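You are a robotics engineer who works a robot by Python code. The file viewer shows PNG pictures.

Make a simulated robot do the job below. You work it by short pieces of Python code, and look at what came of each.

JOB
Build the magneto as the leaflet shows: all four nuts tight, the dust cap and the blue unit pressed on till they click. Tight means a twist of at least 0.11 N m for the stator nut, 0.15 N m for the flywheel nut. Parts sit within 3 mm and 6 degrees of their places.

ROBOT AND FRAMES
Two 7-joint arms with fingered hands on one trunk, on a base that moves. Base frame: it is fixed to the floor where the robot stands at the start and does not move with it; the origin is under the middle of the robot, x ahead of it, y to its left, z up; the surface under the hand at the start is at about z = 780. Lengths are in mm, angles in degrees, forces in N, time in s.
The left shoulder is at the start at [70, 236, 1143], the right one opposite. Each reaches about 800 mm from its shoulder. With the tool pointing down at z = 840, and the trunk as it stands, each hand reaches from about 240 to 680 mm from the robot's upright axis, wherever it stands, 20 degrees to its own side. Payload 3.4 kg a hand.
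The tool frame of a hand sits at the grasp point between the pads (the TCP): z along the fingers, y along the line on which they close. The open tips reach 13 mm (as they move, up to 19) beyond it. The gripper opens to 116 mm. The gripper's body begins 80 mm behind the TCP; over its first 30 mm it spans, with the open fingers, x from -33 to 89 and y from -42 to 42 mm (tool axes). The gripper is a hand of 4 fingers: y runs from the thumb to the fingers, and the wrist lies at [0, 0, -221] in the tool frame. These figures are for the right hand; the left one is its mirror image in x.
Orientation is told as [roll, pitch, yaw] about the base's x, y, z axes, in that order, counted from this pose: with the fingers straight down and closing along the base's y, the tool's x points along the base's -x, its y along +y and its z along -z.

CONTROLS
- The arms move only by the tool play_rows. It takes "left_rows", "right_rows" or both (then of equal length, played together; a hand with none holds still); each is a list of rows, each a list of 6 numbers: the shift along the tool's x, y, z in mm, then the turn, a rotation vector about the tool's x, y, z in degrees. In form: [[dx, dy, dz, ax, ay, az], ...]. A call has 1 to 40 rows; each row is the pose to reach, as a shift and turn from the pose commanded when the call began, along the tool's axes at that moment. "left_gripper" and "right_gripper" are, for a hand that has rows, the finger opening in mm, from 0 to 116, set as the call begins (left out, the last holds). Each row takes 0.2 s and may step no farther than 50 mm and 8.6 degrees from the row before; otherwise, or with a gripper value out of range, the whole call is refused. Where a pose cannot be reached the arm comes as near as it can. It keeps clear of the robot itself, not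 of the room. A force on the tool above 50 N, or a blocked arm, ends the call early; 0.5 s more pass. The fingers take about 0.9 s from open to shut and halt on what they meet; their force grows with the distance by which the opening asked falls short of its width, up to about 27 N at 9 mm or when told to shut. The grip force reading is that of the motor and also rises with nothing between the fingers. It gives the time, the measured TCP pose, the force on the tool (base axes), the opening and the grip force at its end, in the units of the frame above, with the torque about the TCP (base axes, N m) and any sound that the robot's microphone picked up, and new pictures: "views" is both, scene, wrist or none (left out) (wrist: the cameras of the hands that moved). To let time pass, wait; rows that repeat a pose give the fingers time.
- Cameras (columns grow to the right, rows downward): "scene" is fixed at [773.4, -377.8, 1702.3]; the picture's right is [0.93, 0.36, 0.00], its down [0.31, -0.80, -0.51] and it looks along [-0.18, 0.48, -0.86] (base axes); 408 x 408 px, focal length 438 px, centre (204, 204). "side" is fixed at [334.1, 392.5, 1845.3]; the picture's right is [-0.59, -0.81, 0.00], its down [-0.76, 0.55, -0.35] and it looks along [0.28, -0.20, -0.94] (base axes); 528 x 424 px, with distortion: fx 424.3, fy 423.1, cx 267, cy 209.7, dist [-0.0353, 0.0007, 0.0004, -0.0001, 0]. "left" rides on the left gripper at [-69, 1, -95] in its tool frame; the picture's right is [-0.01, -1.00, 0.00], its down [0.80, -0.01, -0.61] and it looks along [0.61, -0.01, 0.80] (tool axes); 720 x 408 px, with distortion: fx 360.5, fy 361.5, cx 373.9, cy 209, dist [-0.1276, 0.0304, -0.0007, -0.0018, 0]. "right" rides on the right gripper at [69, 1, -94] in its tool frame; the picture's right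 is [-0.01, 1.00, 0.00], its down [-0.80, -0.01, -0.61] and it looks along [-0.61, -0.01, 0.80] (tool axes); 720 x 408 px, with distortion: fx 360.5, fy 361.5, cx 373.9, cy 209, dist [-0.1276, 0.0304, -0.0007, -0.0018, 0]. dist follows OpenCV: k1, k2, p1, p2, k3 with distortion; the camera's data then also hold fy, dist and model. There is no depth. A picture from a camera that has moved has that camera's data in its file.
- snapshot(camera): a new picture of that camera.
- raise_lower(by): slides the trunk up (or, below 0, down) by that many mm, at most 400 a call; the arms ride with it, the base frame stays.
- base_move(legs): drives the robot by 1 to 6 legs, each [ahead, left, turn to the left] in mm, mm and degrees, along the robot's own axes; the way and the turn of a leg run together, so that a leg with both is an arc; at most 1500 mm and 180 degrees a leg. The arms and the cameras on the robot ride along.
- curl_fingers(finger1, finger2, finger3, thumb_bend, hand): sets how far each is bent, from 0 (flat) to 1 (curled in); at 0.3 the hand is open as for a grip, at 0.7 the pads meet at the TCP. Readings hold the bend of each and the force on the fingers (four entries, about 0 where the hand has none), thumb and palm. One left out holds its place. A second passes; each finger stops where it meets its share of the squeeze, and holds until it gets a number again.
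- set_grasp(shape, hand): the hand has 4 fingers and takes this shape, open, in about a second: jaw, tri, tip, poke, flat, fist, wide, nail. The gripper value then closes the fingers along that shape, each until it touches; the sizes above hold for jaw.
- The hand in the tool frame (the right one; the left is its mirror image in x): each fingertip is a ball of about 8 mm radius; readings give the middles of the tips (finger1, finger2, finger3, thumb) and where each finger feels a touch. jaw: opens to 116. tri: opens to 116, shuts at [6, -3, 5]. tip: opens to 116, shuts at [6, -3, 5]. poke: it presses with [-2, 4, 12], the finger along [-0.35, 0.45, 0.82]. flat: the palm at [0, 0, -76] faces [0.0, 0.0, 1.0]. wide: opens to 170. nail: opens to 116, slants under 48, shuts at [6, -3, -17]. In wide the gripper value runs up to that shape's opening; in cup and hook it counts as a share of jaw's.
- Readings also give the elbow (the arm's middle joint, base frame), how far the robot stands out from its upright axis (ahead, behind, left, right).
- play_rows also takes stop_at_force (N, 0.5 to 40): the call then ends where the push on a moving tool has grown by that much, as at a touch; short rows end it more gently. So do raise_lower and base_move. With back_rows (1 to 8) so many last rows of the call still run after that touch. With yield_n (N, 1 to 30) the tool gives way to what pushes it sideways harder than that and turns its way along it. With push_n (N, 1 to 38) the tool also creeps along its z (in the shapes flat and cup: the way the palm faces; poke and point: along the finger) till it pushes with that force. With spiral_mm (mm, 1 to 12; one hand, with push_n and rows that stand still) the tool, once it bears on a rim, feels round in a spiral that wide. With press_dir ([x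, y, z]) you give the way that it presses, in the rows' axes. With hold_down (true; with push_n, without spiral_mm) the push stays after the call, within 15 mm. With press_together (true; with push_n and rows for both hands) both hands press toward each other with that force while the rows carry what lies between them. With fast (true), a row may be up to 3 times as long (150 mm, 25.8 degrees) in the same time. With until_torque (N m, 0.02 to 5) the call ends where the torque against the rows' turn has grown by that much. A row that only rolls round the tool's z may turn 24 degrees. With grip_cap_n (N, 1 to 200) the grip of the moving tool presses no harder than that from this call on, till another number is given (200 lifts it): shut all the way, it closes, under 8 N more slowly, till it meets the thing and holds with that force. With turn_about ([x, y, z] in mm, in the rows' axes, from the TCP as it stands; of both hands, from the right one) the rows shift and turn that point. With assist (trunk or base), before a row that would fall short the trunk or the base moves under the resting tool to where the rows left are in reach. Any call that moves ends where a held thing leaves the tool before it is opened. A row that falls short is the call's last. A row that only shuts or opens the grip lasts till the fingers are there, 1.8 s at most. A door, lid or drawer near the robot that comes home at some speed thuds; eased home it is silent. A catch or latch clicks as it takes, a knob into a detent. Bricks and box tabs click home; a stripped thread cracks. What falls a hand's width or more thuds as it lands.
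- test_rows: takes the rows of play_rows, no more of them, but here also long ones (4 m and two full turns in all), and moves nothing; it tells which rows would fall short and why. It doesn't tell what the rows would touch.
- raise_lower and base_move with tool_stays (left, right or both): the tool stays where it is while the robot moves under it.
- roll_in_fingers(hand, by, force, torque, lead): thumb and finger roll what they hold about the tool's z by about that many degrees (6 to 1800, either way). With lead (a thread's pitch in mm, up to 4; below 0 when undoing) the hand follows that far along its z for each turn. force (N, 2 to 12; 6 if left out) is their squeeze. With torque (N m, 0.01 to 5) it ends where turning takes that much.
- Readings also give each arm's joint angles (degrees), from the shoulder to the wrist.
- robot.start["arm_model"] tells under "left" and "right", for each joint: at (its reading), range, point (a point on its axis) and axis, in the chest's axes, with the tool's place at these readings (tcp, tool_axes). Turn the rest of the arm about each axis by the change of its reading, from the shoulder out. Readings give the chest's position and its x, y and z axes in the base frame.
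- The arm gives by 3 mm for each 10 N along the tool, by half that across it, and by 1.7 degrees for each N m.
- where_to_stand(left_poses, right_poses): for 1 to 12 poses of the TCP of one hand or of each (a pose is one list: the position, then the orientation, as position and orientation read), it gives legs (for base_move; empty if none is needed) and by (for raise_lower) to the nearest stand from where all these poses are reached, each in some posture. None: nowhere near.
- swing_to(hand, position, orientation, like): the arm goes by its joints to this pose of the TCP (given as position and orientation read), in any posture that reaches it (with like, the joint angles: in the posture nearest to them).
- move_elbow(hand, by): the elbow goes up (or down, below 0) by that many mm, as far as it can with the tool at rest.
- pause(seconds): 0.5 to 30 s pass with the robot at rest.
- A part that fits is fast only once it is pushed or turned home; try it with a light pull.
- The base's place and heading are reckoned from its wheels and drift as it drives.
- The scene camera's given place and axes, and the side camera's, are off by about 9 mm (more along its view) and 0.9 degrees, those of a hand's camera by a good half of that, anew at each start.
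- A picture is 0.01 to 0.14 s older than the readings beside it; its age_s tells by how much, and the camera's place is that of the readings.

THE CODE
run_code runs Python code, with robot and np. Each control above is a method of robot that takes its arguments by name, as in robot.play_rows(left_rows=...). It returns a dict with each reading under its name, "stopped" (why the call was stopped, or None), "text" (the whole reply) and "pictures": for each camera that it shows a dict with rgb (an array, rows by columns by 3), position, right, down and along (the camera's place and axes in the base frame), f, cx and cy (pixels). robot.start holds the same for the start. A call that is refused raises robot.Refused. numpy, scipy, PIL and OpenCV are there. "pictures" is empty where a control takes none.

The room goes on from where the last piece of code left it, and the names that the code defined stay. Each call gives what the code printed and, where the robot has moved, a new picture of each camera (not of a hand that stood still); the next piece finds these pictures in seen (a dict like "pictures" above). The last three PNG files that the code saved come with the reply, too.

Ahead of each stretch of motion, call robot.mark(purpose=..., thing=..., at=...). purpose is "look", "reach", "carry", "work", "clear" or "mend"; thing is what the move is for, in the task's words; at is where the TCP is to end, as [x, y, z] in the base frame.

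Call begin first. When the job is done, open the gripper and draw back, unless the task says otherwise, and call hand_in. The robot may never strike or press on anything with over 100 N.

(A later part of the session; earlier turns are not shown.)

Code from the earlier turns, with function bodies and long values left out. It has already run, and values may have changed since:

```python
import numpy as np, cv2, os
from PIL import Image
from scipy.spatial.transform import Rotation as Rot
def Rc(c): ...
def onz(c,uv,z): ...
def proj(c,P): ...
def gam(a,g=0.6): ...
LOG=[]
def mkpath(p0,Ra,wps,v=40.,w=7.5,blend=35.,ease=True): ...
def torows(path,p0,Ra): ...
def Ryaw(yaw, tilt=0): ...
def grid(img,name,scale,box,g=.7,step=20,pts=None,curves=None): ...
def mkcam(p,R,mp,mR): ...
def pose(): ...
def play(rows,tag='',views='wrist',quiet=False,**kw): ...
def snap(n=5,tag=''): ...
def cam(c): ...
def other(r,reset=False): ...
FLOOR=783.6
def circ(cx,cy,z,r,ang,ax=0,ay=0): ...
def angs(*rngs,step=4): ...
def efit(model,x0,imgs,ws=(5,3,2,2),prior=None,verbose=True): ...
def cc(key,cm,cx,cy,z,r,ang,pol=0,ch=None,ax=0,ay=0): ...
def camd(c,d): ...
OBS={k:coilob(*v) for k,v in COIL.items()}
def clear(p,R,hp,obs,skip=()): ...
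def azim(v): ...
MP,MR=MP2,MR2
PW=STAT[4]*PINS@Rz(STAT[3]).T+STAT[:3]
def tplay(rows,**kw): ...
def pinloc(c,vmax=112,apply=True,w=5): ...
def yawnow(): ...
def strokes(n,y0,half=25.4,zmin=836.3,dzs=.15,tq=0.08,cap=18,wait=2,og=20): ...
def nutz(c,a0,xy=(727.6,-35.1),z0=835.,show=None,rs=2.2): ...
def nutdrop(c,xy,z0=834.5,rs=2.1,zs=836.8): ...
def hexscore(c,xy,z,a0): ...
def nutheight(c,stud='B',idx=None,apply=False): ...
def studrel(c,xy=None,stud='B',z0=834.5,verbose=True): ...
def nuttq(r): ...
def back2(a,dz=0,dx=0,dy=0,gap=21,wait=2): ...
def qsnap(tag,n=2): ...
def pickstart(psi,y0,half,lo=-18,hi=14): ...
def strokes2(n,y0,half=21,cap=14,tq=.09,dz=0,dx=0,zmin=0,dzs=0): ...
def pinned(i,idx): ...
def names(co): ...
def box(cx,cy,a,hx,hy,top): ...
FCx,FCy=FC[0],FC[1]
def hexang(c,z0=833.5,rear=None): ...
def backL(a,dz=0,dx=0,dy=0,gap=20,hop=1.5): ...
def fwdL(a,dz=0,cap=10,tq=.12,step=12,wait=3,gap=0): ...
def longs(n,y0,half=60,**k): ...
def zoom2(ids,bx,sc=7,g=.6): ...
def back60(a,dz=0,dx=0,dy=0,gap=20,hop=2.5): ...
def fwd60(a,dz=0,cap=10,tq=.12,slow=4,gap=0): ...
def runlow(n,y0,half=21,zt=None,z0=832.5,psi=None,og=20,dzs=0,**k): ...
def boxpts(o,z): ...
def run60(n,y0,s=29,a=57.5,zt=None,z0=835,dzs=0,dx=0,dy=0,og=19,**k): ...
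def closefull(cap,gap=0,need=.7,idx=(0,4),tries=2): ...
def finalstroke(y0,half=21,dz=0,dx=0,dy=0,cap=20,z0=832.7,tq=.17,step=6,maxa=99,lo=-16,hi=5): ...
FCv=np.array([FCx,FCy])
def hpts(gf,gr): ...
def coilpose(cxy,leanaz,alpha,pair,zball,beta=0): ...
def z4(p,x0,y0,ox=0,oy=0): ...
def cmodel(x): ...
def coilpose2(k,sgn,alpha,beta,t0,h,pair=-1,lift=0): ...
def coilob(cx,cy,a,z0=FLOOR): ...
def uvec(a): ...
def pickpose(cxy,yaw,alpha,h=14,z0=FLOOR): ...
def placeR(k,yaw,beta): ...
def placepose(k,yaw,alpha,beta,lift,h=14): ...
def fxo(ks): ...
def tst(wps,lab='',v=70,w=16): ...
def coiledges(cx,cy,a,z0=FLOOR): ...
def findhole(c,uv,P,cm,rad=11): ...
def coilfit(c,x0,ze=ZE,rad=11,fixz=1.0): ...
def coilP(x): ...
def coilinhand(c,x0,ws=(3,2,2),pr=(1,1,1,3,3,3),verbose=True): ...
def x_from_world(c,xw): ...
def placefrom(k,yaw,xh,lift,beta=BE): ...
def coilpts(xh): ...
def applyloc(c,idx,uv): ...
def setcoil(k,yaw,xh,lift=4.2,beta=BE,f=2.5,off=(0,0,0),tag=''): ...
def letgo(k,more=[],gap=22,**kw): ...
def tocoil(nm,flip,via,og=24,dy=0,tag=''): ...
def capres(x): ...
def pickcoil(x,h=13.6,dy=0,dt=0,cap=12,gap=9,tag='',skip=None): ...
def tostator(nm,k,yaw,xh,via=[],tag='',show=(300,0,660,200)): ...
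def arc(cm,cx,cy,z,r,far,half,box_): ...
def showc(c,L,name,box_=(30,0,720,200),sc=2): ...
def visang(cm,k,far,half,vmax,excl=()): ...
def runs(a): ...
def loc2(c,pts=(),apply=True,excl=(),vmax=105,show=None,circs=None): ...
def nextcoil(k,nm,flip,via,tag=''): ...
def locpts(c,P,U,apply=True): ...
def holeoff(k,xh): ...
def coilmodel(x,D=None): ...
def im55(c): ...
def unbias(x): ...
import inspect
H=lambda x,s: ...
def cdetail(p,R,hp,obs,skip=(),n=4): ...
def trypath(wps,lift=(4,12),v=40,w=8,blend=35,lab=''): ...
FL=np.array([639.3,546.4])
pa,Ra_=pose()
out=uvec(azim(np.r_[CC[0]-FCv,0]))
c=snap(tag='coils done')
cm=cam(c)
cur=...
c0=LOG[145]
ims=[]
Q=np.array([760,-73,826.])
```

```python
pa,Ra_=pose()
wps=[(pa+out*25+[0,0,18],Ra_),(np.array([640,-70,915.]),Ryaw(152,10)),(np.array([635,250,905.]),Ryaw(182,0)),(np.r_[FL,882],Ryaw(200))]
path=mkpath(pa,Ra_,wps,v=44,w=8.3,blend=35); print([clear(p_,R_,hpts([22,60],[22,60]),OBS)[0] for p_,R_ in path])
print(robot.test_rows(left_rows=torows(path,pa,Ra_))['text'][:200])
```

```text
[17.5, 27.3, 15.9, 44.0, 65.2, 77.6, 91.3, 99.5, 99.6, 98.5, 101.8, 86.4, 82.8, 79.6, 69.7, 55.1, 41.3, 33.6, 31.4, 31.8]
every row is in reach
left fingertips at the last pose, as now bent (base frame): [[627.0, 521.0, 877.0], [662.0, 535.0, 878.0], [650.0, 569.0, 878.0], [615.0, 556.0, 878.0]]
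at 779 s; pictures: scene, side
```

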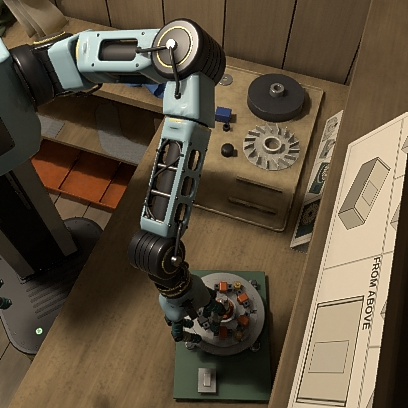

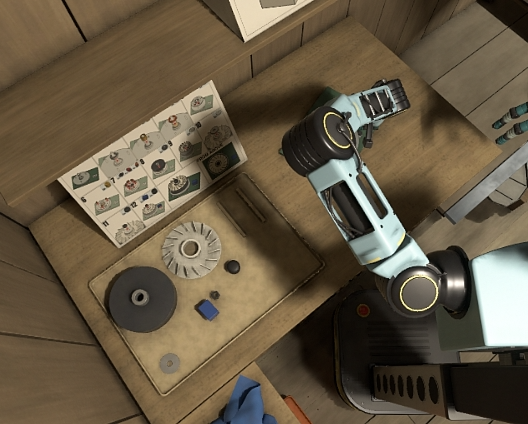

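```python
robot.mark(purpose='reach',thing='flywheel',at=[639,546,837])
r=play(torows(path,pa,Ra_),left_gripper=60,grip_cap_n=200,tag='to flywheel')
r=other(robot.set_grasp(shape='jaw',hand='left'))
c=snap(tag='over flywheel'); cm=cam(c)
cur=[proj(cm,circ(*FL,837.5,18,angs((0,350),step=10))),proj(cm,circ(*FL,822,82,angs((0,358),step=2)))]
grid(c['rgb'],'a.png',2,(0,0,720,408),curves=cur,g=.5,step=40)
```

```text
rows 20 innov [-0.3  -1.25  0.33] [-0.12  0.07  0.08]
t 783.4 stopped: None
  pos [638.9, 544.8, 881.9] [0.1, -0.1, -159.9] est [639.18 545.9  882.13] [   0.04   -0.04 -159.97]
  F [0.4, -0.2, -0.3] M [-0.02, 0.02, -0.03] gap 60.3 grip 0.0 ff [0.0, 0.0, 0.0, 0.0, 0.0, 0.0]
  tips [[-18.6, 37.8, 4.7], [20.2, 37.7, 3.7], [18.4, -37.9, 3.4], [-18.9, -38.6, 4.1]] bend [0.49, 0.49, 0.49, 0.49]
  q [-49.1, 60.7, 79.6, 54.4, 59.1, -99.2, -98.9] elbow [383.4, 376.6, 1073.8] chest z 1146.0
t 784.3 stopped: None
  pos [638.9, 545.1, 881.7] [0.0, 0.0, -159.9] est [639.18 545.9  882.13] [   0.04   -0.04 -159.97]
  F [0.0, 0.3, -0.6] M [-0.02, 0.0, -0.03] gap 115.4 grip 0.0 ff [0.0, 0.1, 0.1, 0.1, 0.1, 0.1]
  tips [[-19.3, 65.6, 5.0], [19.3, 64.6, 4.4], [19.2, -65.6, 5.5], [-17.1, -65.9, 5.1]] bend [0.31, 0.31, 0.31, 0.29]
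  q [-49.1, 60.6, 79.5, 54.7, 59.0, -99.1, -98.8] elbow [383.2, 379.7, 1073.6] chest z 1146.0
LOG 175 over flywheel
at 784 s; pictures: scene, left, side, a.png
```

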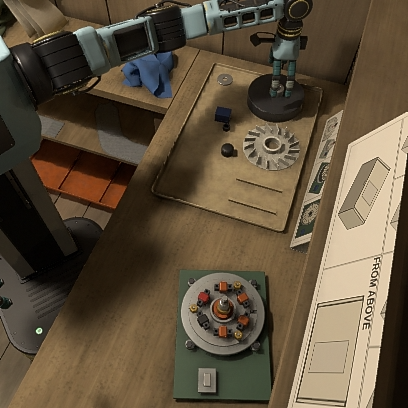

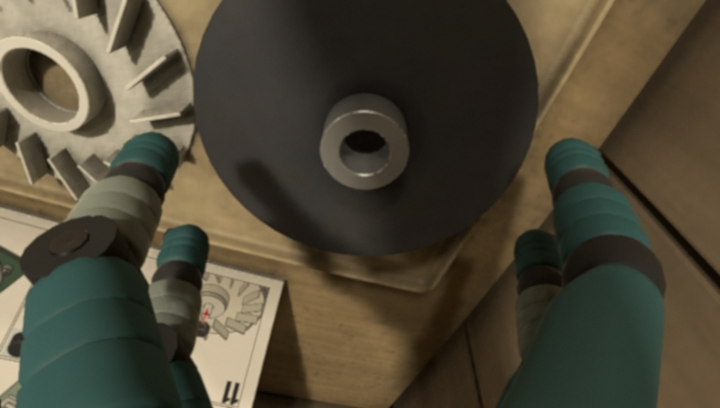

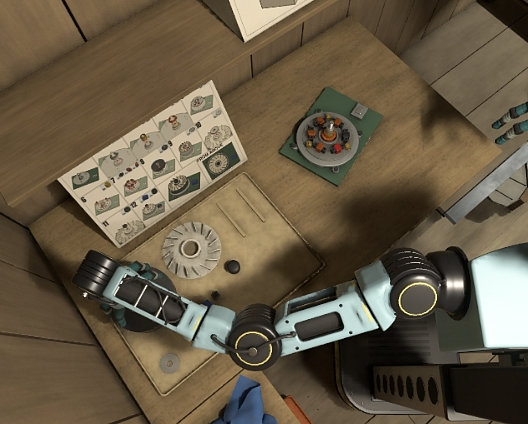

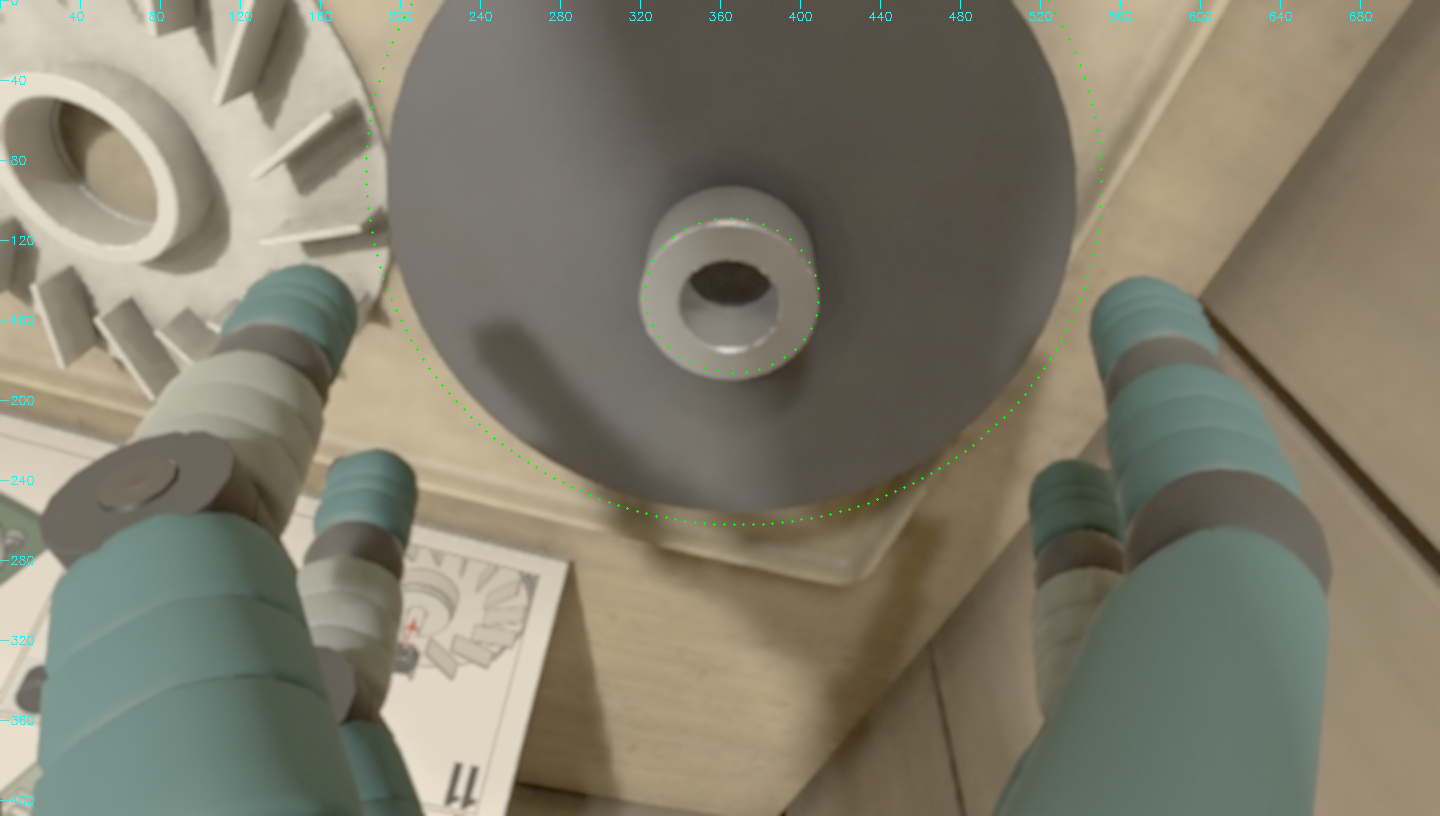

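```python
cm=cam(c); azc=azim(np.r_[FL,0]-cm['position']); print(azc)
G=lambda c:(255*(np.clip(c['rgb'],0,255)/255)**.55).astype(np.float32)
def flym(x,cm=cm,i=0,az=azc):
    return [cc(i,cm,x[0],x[1],x[2],x[3],angs((az-100,az+100),step=10),1),cc(i,cm,x[0],x[1],x[2],x[4],angs((az+130,az+230),step=10),0),
            cc(i,cm,x[0],x[1],x[5],x[3],angs((az+120,az+240),step=10),1),cc(i,cm,x[0],x[1],x[5],x[6],angs((az-85,az-30),(az+30,az+125),(az-125,az-100),step=4),0),
            cc(i,cm,x[0],x[1],x[7],x[4],angs((az-50,az+50),step=10),0),cc(i,cm,x[0],x[1],x[2],x[4],angs((az-60,az+60),step=10),0)]
x0=np.array([639.8,545.6,837.5,18.7,10.4,822,77,812])
xf,cu=efit(flym,x0,{0:G(c)},ws=(5,3,2),prior=lambda x:[(x[2]-837.5)*5])
grid(c['rgb'],'a.png',3,(160,0,580,280),curves=cu,g=.5,step=40)
```

```text
16.94230014562204
fit [640.62 546.13 837.5   20.72  10.19 818.79  78.59 810.15] | rms [(5, 0.1), (11, 0.14), (10, 0.71), (42, 0.16), (4, 0.38), (13, 0.15)]
at 784 s; pictures: a.png
```

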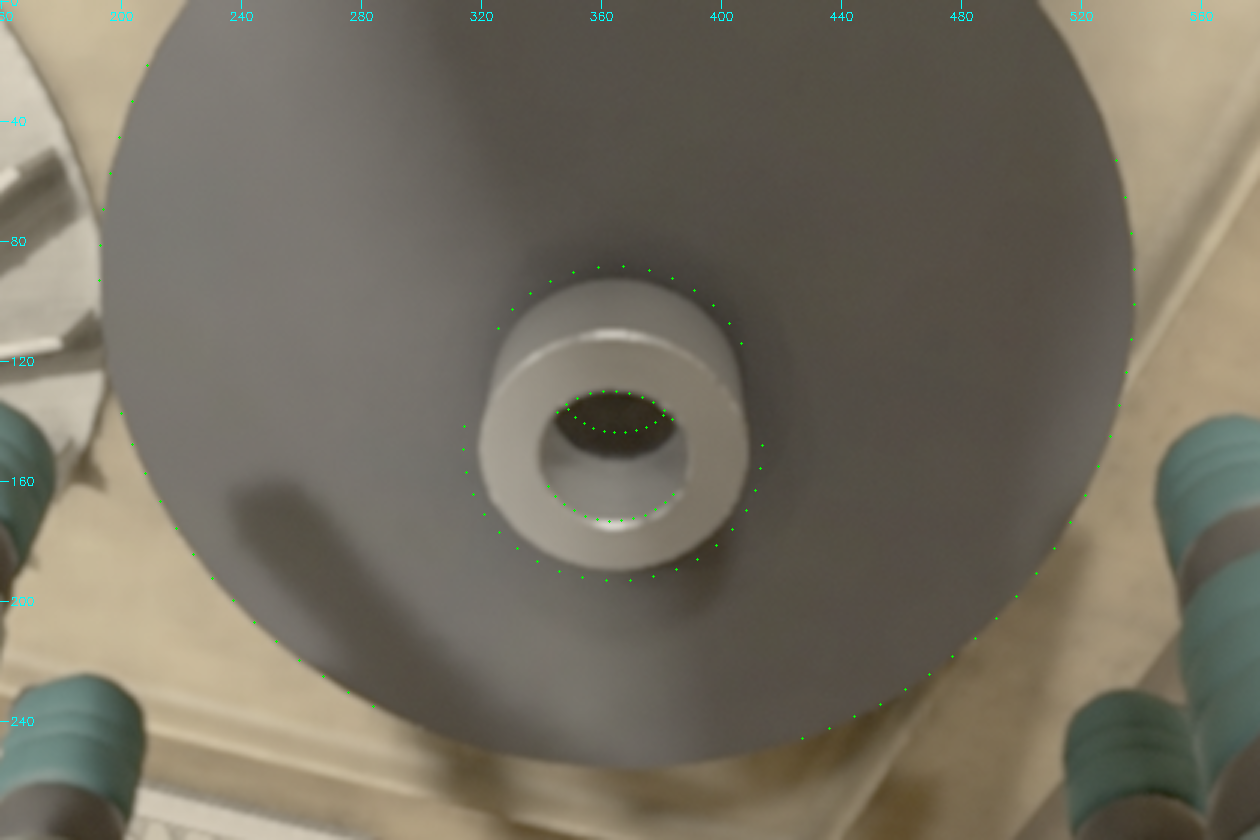

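```python
def flym(x,cm=cm,i=0,az=azc):
    return [cc(i,cm,x[0],x[1],x[2],x[3],angs((az-100,az+100),step=10),-1),cc(i,cm,x[0],x[1],x[2],x[4],angs((az+130,az+230),step=10),0),
            cc(i,cm,x[0],x[1],x[5],x[3],angs((az+120,az+240),step=10),-1),cc(i,cm,x[0],x[1],x[5],x[6],angs((az-85,az-30),(az+30,az+125),(az-125,az-100),step=4),0),
            cc(i,cm,x[0],x[1],x[7],x[4],angs((az-50,az+50),step=10),1)]
x0=np.array([640.5,546,837.5,18.7,10.4,819,78.5,819])
xf,cu=efit(flym,x0,{0:G(c)},ws=(4,3,2),prior=lambda x:[(x[2]-837.5)*5])
grid(c['rgb'],'a.png',3,(160,0,580,280),curves=cu,g=.5,step=40)
```

```text
fit [640.42 546.13 837.5   18.73  10.03 819.11  78.42 820.03] | rms [(21, 0.14), (11, 0.2), (13, 0.06), (42, 0.19), (11, 0.21)]
at 784 s; pictures: a.png
```

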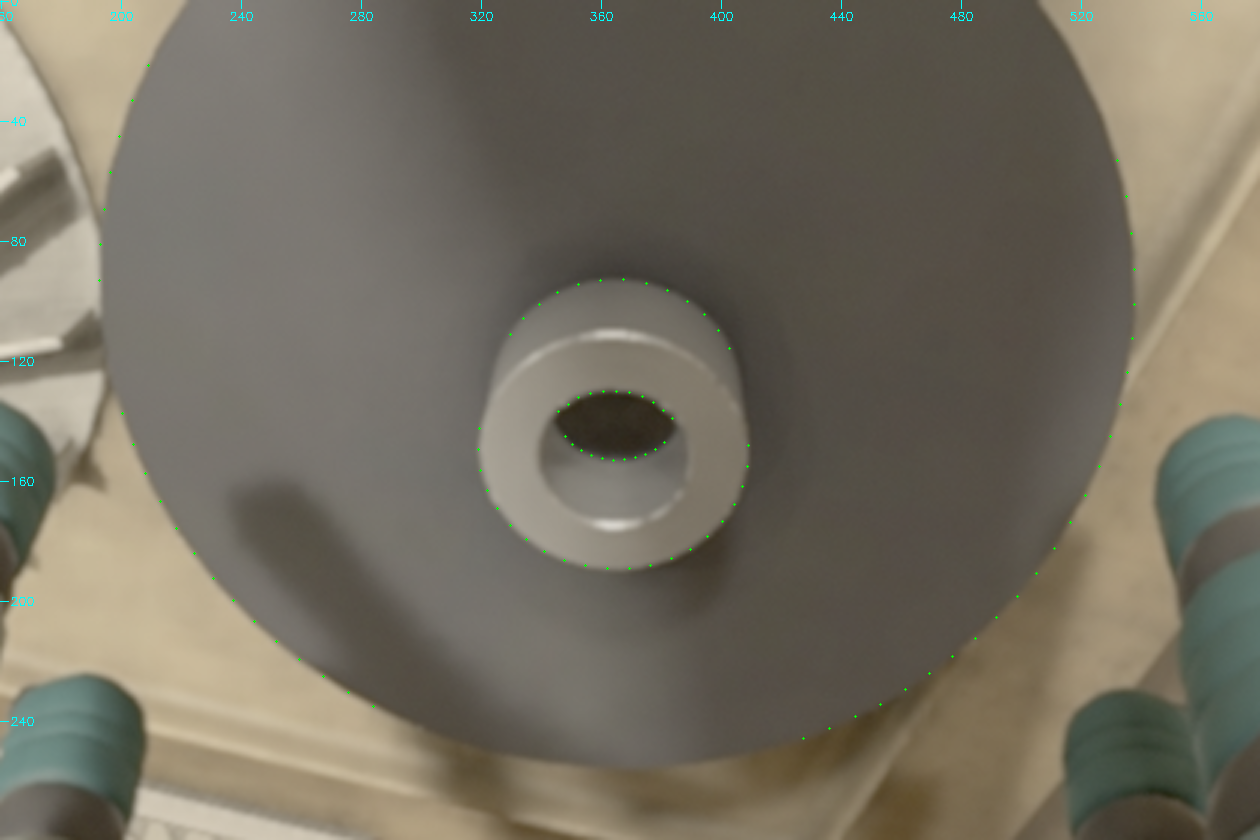

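```python
hub=np.array([640.4,546.1,835]); ids=[]
for i,c_ in enumerate(LOG):
    if 'pe' not in c_: continue
    cm_=cam(c_); q=(hub-cm_['position'])@Rc(cm_)
    if q[2]>30 and abs(q[0]/q[2])<1.2 and abs(q[1]/q[2])<.7:
        u=proj(cm_,hub)[0]
        if 10<u[0]<710 and 5<u[1]<400: ids.append(i); print(i,c_['tag'],u.round(),round(float(q[2])),cm_['position'].round())
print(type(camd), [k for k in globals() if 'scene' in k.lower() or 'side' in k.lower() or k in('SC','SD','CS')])
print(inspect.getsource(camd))
```

```text
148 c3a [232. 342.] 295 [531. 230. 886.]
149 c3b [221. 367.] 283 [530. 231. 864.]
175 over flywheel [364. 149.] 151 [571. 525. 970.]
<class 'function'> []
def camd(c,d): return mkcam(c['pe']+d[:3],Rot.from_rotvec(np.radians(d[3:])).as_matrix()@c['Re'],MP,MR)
at 784 s; pictures: none, as the robot has not moved
```

```python
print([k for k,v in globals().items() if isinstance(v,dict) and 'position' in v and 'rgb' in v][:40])
def scaled(s):
    o=cam(LOG[175])['position']; x=xf.copy(); x[:3]=o+(xf[:3]-o)*s; x[[3,4,6]]*=s; x[[5,7]]=o[2]+(xf[[5,7]]-o[2])*s; return x
ims=[]
for i,bx in ((148,(100,270,380,408)),(166,(520,240,720,408)),(167,(540,270,720,408))):
    cm_=cam(LOG[i]); a=np.ascontiguousarray(cv2.resize(gam(np.clip(LOG[i]['rgb'],0,255),.5)[bx[1]:bx[3],bx[0]:bx[2]],None,fx=4,fy=4,interpolation=cv2.INTER_CUBIC))
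    for s,col in ((1,(0,255,0)),(1.045,(255,0,0))):
        x=scaled(s); print(s,x)
        for z_,r_ in ((x[2],x[3]),(x[5],x[6]),(FLOOR,x[6])):
            for q in (proj(cm_,circ(x[0],x[1],z_,r_,angs((0,357),step=3 if r_>30 else 12)))-bx[:2]+.5)*4-.5: cv2.circle(a,(int(round(q[0])),int(round(q[1]))),1,col,-1)
    Image.fromarray(a).save('abc'[len(ims)]+'.png'); ims.append(a)
```

```text
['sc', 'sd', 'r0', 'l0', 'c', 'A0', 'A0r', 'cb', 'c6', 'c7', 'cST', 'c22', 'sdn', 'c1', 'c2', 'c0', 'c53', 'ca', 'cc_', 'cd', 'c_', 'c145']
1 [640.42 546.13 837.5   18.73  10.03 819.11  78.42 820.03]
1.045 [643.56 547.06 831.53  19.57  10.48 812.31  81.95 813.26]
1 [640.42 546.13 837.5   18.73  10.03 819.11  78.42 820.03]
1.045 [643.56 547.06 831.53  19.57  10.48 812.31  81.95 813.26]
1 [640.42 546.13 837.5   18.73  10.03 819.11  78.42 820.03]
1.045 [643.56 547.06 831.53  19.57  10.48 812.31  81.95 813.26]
at 784 s; pictures: a.png, b.png, c.png
```

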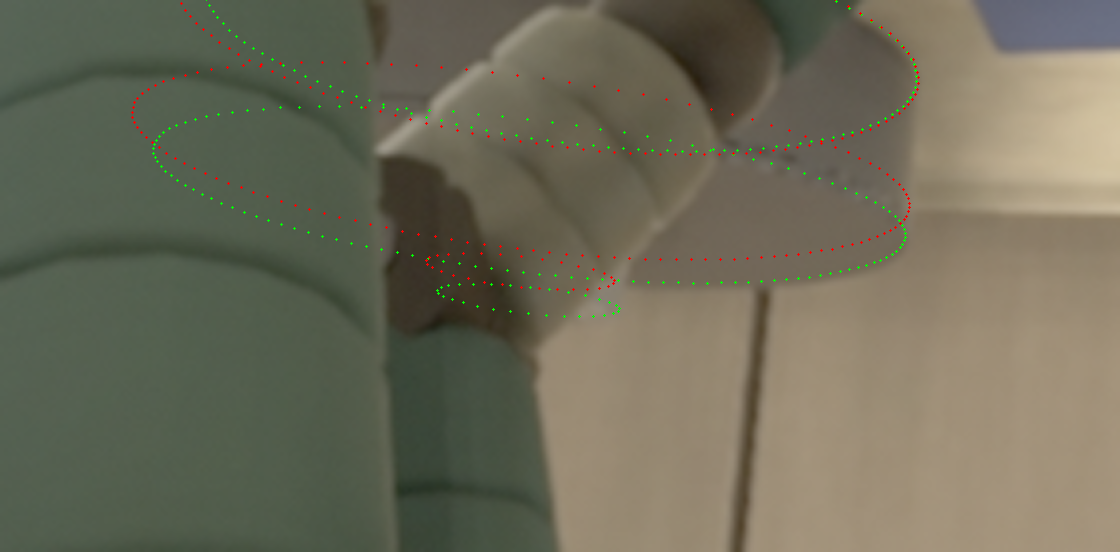

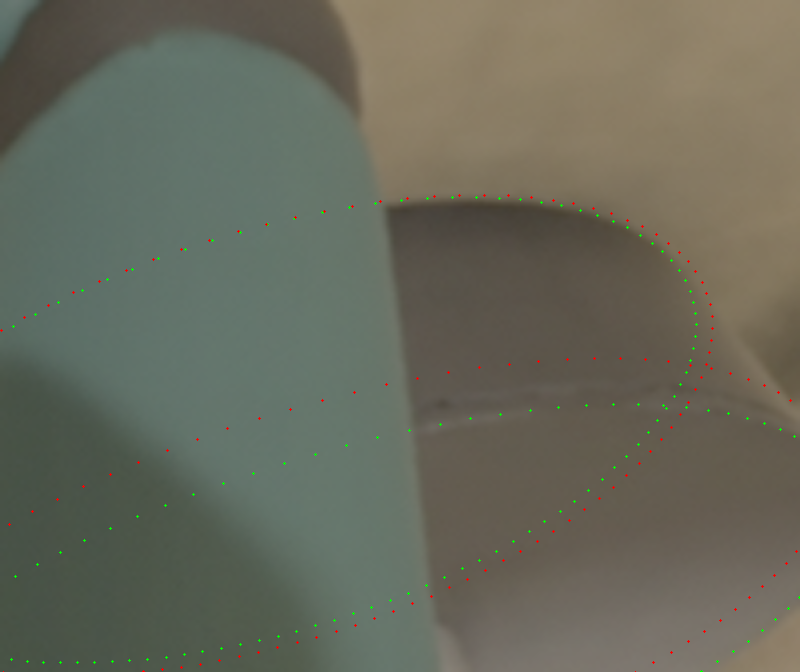

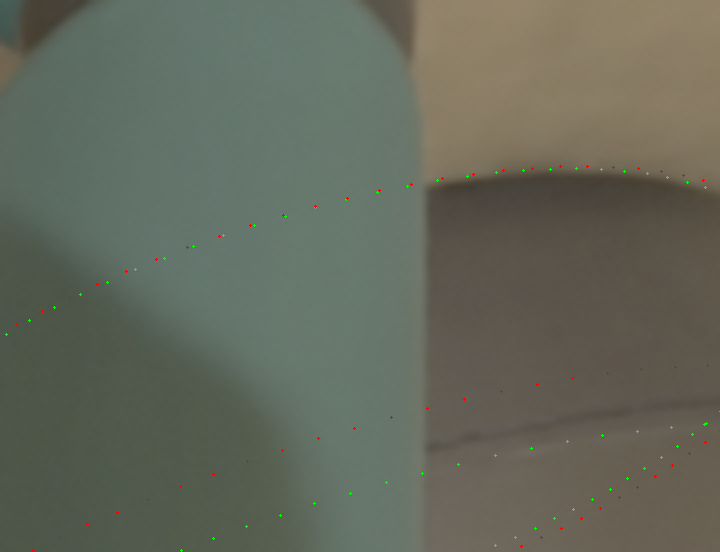

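```python
FL=np.array([640.5,546.1]); OBS['fly']=[('c',*FL,78.6,819),('c',*FL,18.8,837.3)]
pa,Ra_=pose(); pg=np.r_[FL,835.2]-Ra_@[.2,.3,0]; D=pa[2]-pg[2]; print(pg-pa)
path=[(np.r_[pg[:2],pa[2]-z],Ryaw(200)) for z in (7,19,30,38,43,D-1.5,D)]
print([clear(p_,R_,hpts([40],[40]),OBS) for p_,R_ in path])
r=play(torows(path,pa,Ra_),left_gripper=40,stop_at_force=4,tag='round fly hub')
c=snap(tag='round fly hub'); cm=cam(c)
xf2,cu=efit(lambda x:[cc(0,cm,x[0],x[1],x[2],18.75,angs((azc-35,azc+35),step=7),-1),cc(0,cm,x[0],x[1],x[2],10.05,angs((azc+120,azc+240),step=10),0),cc(0,cm,x[0],x[1],x[2]-18.4,18.75,angs((azc+150,azc+210),step=10),-1)],[*FL,837.3],{0:G(c)},ws=(5,3,2))
print('hub in hand',c['Re'].T@(xf2-c['pe']))
grid(c['rgb'],'a.png',3,(160,60,580,340),curves=cu,g=.5,step=40)
```

```text
[  1.03   0.41 -46.93]
[(27.5, 'fly'), (17.9, 'fly'), (10.0, 'fly'), (6.9, 'fly'), (5.8, 'fly'), (3.4, 'fly'), (1.9, 'fly')]
rows 7 innov [-0.82  0.53 -0.33] [0.07 0.07 0.13]
t 786.8 stopped: None
  pos [640.1, 547.0, 835.2] [0.0, 0.0, -159.9] est [639.98 546.46 835.11] [  -0.02   -0.01 -159.96]
  F [0.3, 0.6, 0.7] M [-0.04, -0.01, -0.02] gap 38.8 grip 0.0 ff [0.0, 0.0, 0.1, 0.1, 0.0, 0.0]
  tips [[-18.8, 27.6, 4.6], [18.6, 27.8, 6.1], [18.8, -28.0, 4.5], [-17.6, -28.3, 4.5]] bend [0.56, 0.57, 0.56, 0.57]
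  q [-44.6, 59.4, 71.2, 51.0, 59.5, -92.6, -99.8] elbow [386.3, 372.9, 1058.2] chest z 1146.0
LOG 176 round fly hub
fit [640.21 546.14 837.99] | rms [(11, 0.07), (12, 0.27), (7, 0.34)]
hub in hand [ 0.11  0.39 -2.88]
at 787 s; pictures: scene, left, side, a.png
```

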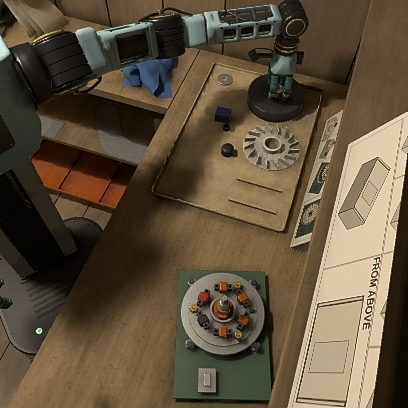

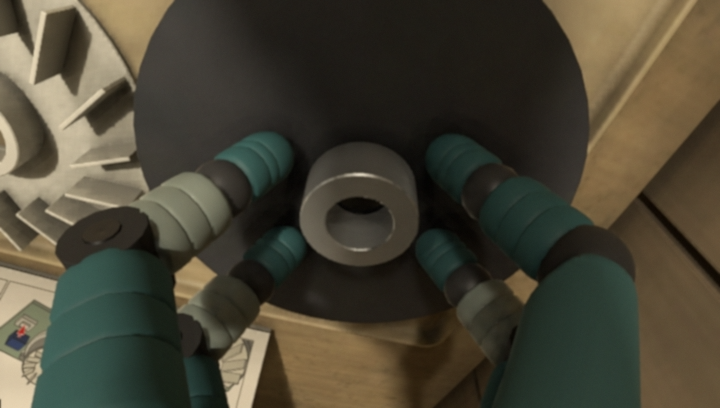

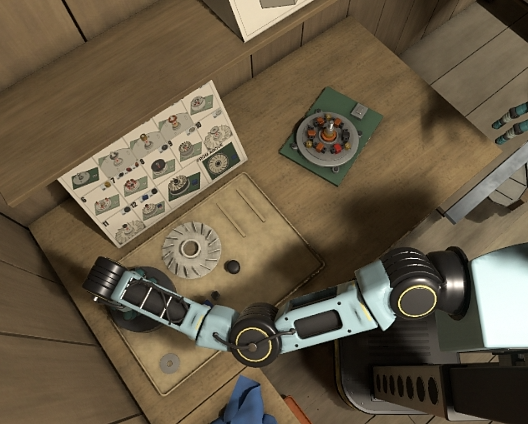

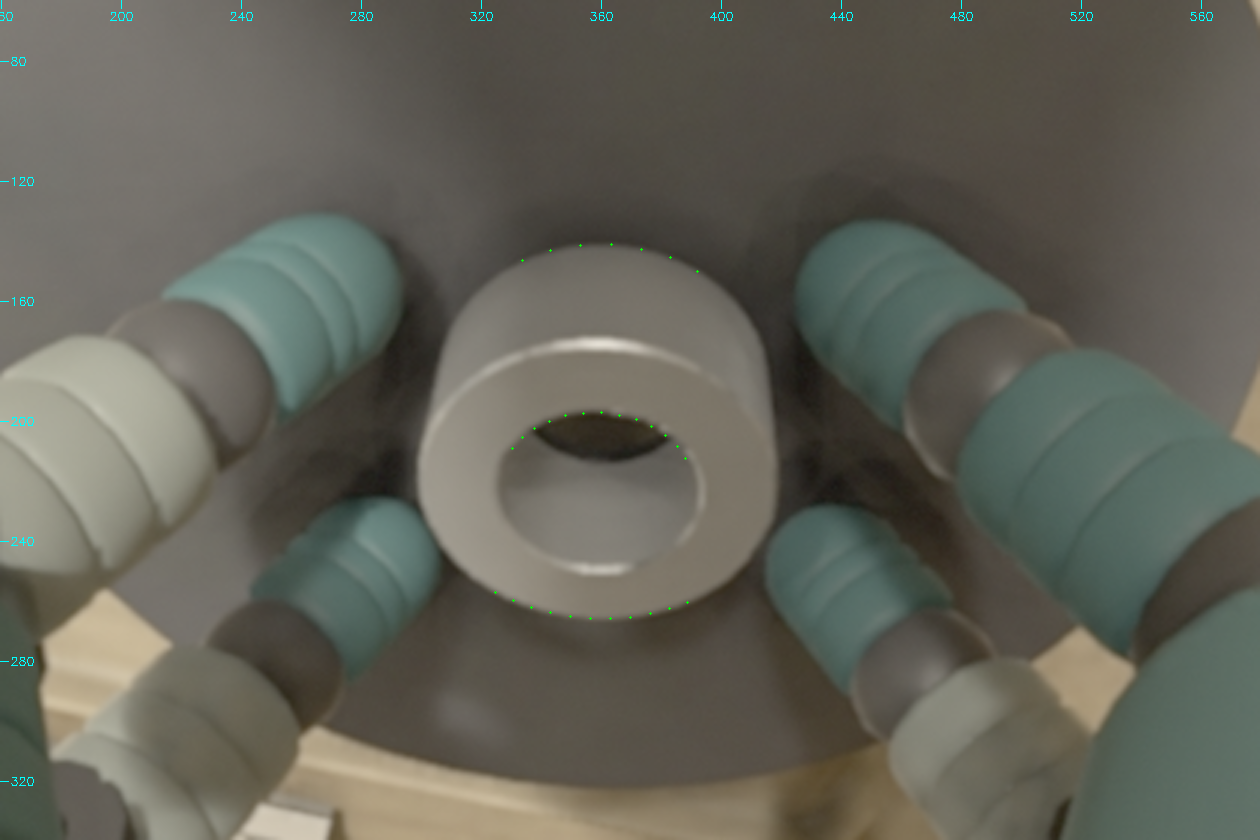

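```python
r=play([[0]*6]*2,left_gripper=0,grip_cap_n=24,tag='grip fly')
c=snap(tag='fly held'); cm=cam(c)
def flyin(c,x0=None,verbose=True):
    """hub-top centre and tilt in the tool frame (tool taken as pointing down)"""
    cm=mkcam(np.zeros(3),Ryaw(180),MP,MR); az=0
    def m(x):
        Rt=Rot.from_rotvec(np.radians([x[3],x[4],0])).as_matrix(); b=x[:3]+Rt@[0,0,-18.4]
        def cz(c0,r_,a,pol): 
            a=np.radians(a); P=lambda r2:c0+np.c_[r2*np.cos(a),r2*np.sin(a),0*a]@Rt.T; return (0,proj(cm,P(r_)),proj(cm,P(r_+.3)),pol,None)
        return [cz(x[:3],18.73,angs((-25,25),step=5),0),cz(x[:3],10.03,angs((120,240),step=10),0),cz(b,18.73,angs((155,205),step=5),-1),cz(b,78.4,angs((-22,22),step=2),0),cz(b,78.4,angs((86,124),step=2),0),cz(b,78.4,angs((-124,-86),step=2),0)]
    x0=np.array([0,0,2.7,0,0.] if x0 is None else x0)
    return efit(m,x0,{0:G(c)},ws=(5,3,2,2),verbose=verbose)
print(Ryaw(180))
f0,_=flyin(LOG[176]); f1,cu=flyin(c)
grid(c['rgb'],'a.png',2,(0,0,720,408),curves=cu,g=.5,step=40)
pa,Ra_=pose()
for yw in (200,190):
    wps=[(np.array([640,525,885.]),Ryaw(200)),(np.array([660,380,915.]),Ryaw(200)),(np.array([690,90,960.]),Ryaw(yw)),(np.r_[FCv,962],Ryaw(yw))]
    trypath(wps,lift=(3,8,16),v=34,lab=str(yw))
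```

```text
rows 2 innov [ 0.23 -0.95 -1.64] [ 0.1   0.09 -0.12]
t 789.0 stopped: None
  pos [640.0, 545.3, 834.5] [-0.1, 0.0, -160.1] est [640.03 546.25 834.74] [  -0.05   -0.02 -159.99]
  F [0.2, -0.3, -2.5] M [-0.01, -0.03, -0.06] gap 16.2 grip 24.6 ff [25.5, 23.2, 24.4, 0.0, 22.4, 0.0]
  tips [[-18.8, 13.0, 3.2], [18.4, 12.5, 2.8], [18.3, -14.1, 2.6], [-20.6, -11.6, 1.9]] bend [0.67, 0.67, 0.67, 0.65]
  q [-44.7, 59.1, 71.3, 51.5, 59.5, -92.7, -99.9] elbow [384.2, 372.0, 1057.6] chest z 1146.9
  * left_mean force [-0.22, -0.29, -0.03]
  * left_touch [[-14.1, 11.0, 4.8], [14.2, 10.0, 2.7], [14.8, -10.7, 2.8], [-16.4, -8.9, 2.6]]
  * right_mean force [0.08, -0.11, 0.18]
LOG 177 fly held
[[ 1. -0.  0.]
 [-0. -1.  0.]
 [ 0.  0. -1.]]
fit [ 0.38 -0.48  2.46  0.06 -0.16] | rms [(11, 0.34), (12, 0.26), (11, 0.11), (23, 0.24), (20, 0.26), (16, 0.15)]
fit [ 0.27  0.15  3.69  0.01 -0.16] | rms [(11, 0.48), (13, 0.25), (7, 0.07), (23, 0.34), (20, 0.13), (17, 0.25)]
200 25 every row is in reach
190 25 every row is in reach
at 789 s; pictures: scene, left, side, a.png
```

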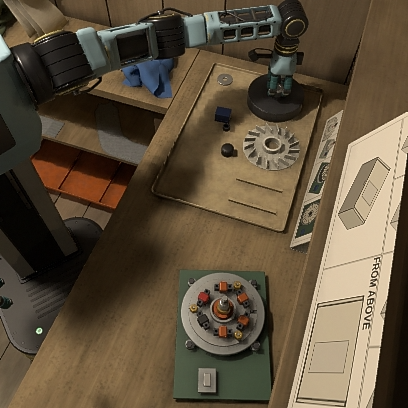

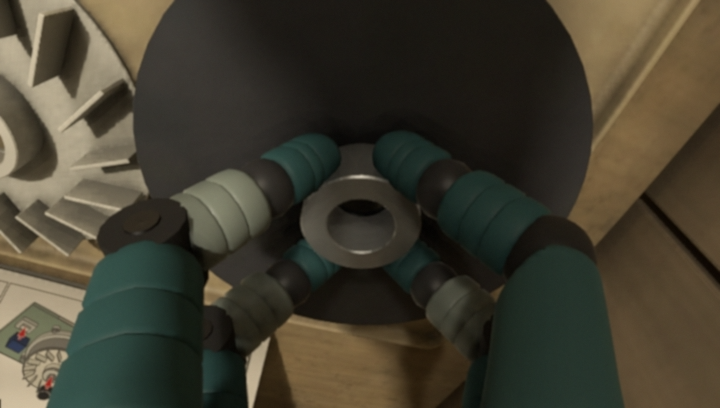

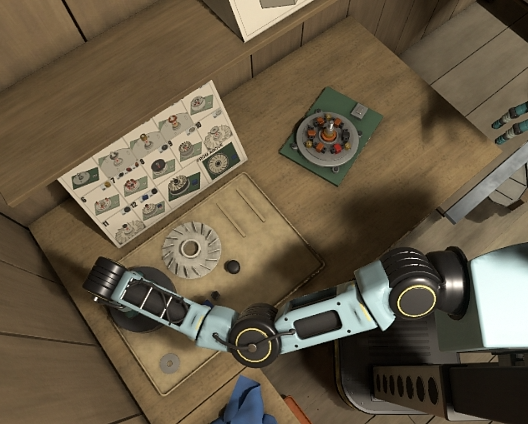

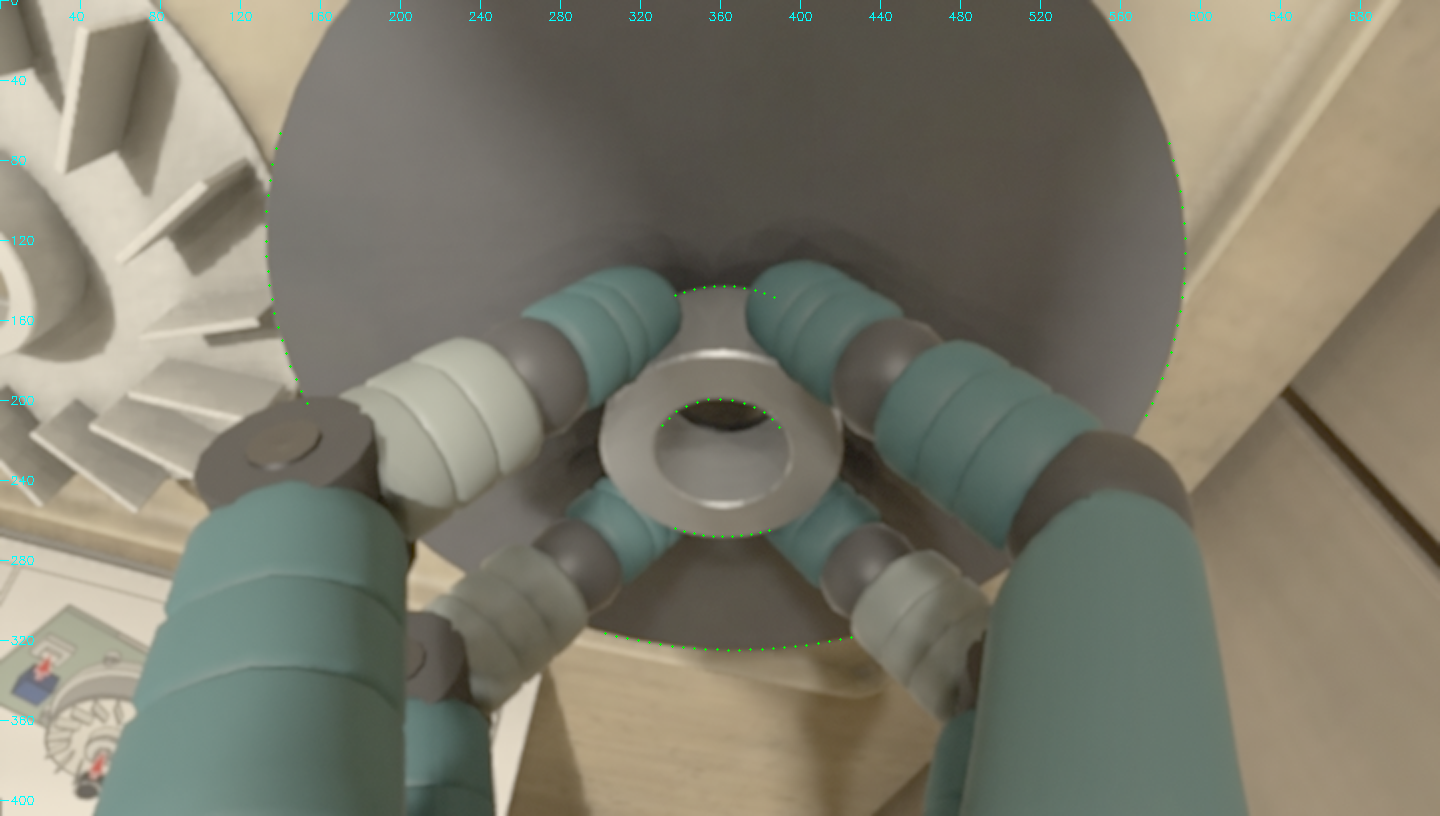

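```python
robot.mark(purpose='carry',thing='flywheel',at=[717,-94,865])
pa,Ra_=pose()
r=play(torows([(pa+[0,0,h],Ra_) for h in (2,6,13,22,30)],pa,Ra_),tag='lift fly')
c=snap(tag='fly lifted'); f2,cu=flyin(c,f1)
grid(c['rgb'],'a.png',2,(0,0,720,408),curves=cu,g=.5,step=40)
```

```text
rows 5 innov [-0.48 -0.    0.38] [0.11 0.06 0.19]
t 791.4 stopped: None
  pos [639.5, 546.5, 865.4] [-0.2, -0.1, -159.8] est [639.93 546.25 864.82] [  -0.08   -0.03 -159.95]
  F [0.1, 0.2, -9.1] M [-0.01, -0.04, -0.01] gap 16.0 grip 23.9 ff [25.3, 25.9, 27.6, 0.1, 27.6, 0.0]
  tips [[-18.8, 13.0, 3.2], [18.4, 12.5, 2.8], [19.0, -13.3, 3.8], [-20.6, -11.6, 1.9]] bend [0.67, 0.68, 0.67, 0.65]
  q [-47.3, 59.5, 77.0, 54.7, 58.6, -97.4, -98.8] elbow [385.2, 375.9, 1063.1] chest z 1146.4
  * left_touch [[-14.8, 11.5, 3.4], [15.5, 10.4, 3.2], [15.1, -11.2, 2.8], [-16.6, -9.4, 3.0]]
LOG 178 fly lifted
fit [ 0.23  0.14  3.36 -0.06  0.1 ] | rms [(11, 0.58), (11, 0.5), (7, 0.09), (18, 0.11), (20, 0.15), (16, 0.25)]
at 791 s; pictures: scene, left, side, a.png
```

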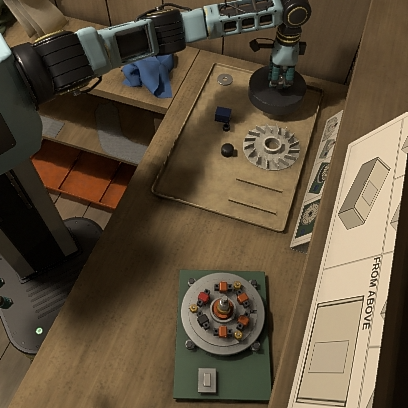

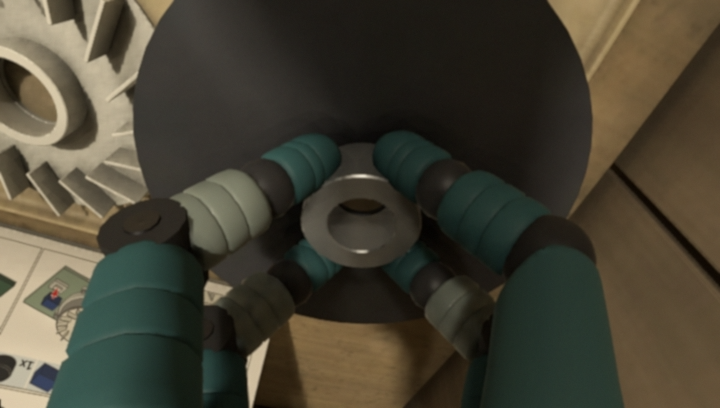

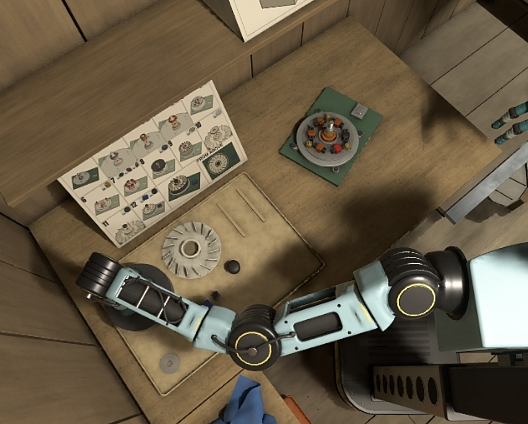

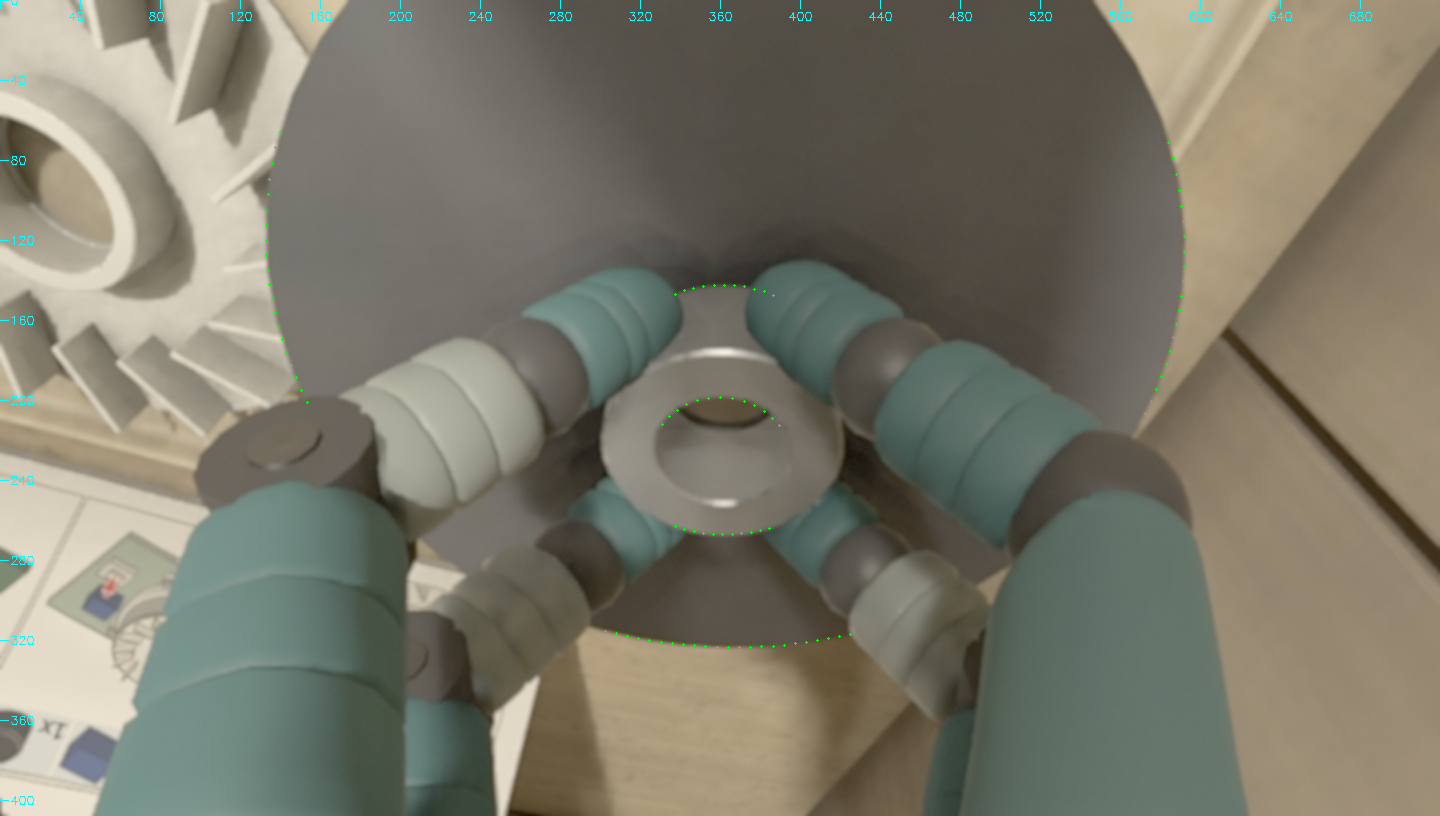

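```python
pa,Ra_=pose(); off=np.array([.2,-.15,0]); Rf=Ryaw(200); tgt=np.r_[FCv,0]-Rf@off
wps=[(np.array([648,430,900.]),Rf),(np.array([695,70,958.]),Rf),(tgt+[0,0,958],Rf)]
path=mkpath(pa,Ra_,wps,v=36,w=8,blend=60); print(np.array([p_ for p_,_ in path]).round())
dsc=[(tgt+[0,0,z],Rf) for z in (955,945,932,920)]
rows=torows(path+dsc,pa,Ra_); t=robot.test_rows(left_rows=rows)['text']; print(t[:100]); assert 'every row' in t
r=play(rows,tag='fly over shaft')
c=snap(tag='fly over shaft'); f3,cu=flyin(c,f2); cm=cam(c)
cur=[proj(cm,circ(FCx,FCy,894.9,5,angs((0,345),step=15)))]
grid(c['rgb'],'a.png',2,(0,0,720,408),curves=cu+cur,g=.5,step=40)
```

```text
[[641. 536. 868.]
 [643. 505. 877.]
 [645. 473. 887.]
 [648. 439. 896.]
 [651. 406. 903.]
 [655. 373. 909.]
 [660. 340. 915.]
 [664. 307. 920.]
 [668. 273. 925.]
 [673. 240. 931.]
 [677. 206. 936.]
 [682. 173. 941.]
 [686. 139. 947.]
 [690. 106. 952.]
 [695.  72. 955.]
 [699.  38. 957.]
 [704.   4. 958.]
 [708. -29. 958.]
 [713. -63. 958.]
 [716. -86. 958.]
 [717. -94. 958.]]
every row is in reach
left fingertips at the last pose, as now bent (base frame): [[702.0, -113.0, 9
rows 25 innov [-1.02  0.02 -0.57] [ 0.01 -0.22  0.07]
t 797.4 stopped: None
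  pos [715.3, -94.0, 919.6] [0.1, 0.2, -159.9] est [716.75 -94.05 919.77] [   0.03    0.08 -159.97]
  F [0.4, 0.0, -9.3] M [0.02, -0.05, 0.0] gap 14.4 grip 24.0 ff [30.7, 32.4, 28.7, 0.0, 30.3, 0.0]
  tips [[-19.1, 11.8, 2.6], [19.1, 11.5, 3.4], [19.0, -13.3, 3.8], [-21.6, -11.2, 3.1]] bend [0.68, 0.69, 0.67, 0.66]
  q [-61.0, 134.8, 46.8, 84.2, 112.8, -71.5, -5.7] elbow [559.0, 157.0, 1226.1] chest z 1146.0
  * left_touch [[-15.0, 10.6, 3.6], [15.4, 9.2, 4.6], [15.5, -10.8, 3.9], [-16.9, -8.3, 3.2]]
LOG 179 fly over shaft
fit [ 0.26  0.98  2.85 -0.82  0.34] | rms [(11, 0.83), (11, 0.73), (6, 0.21), (22, 0.11), (20, 0.12), (19, 0.19)]
at 797 s; pictures: scene, left, side, a.png
```

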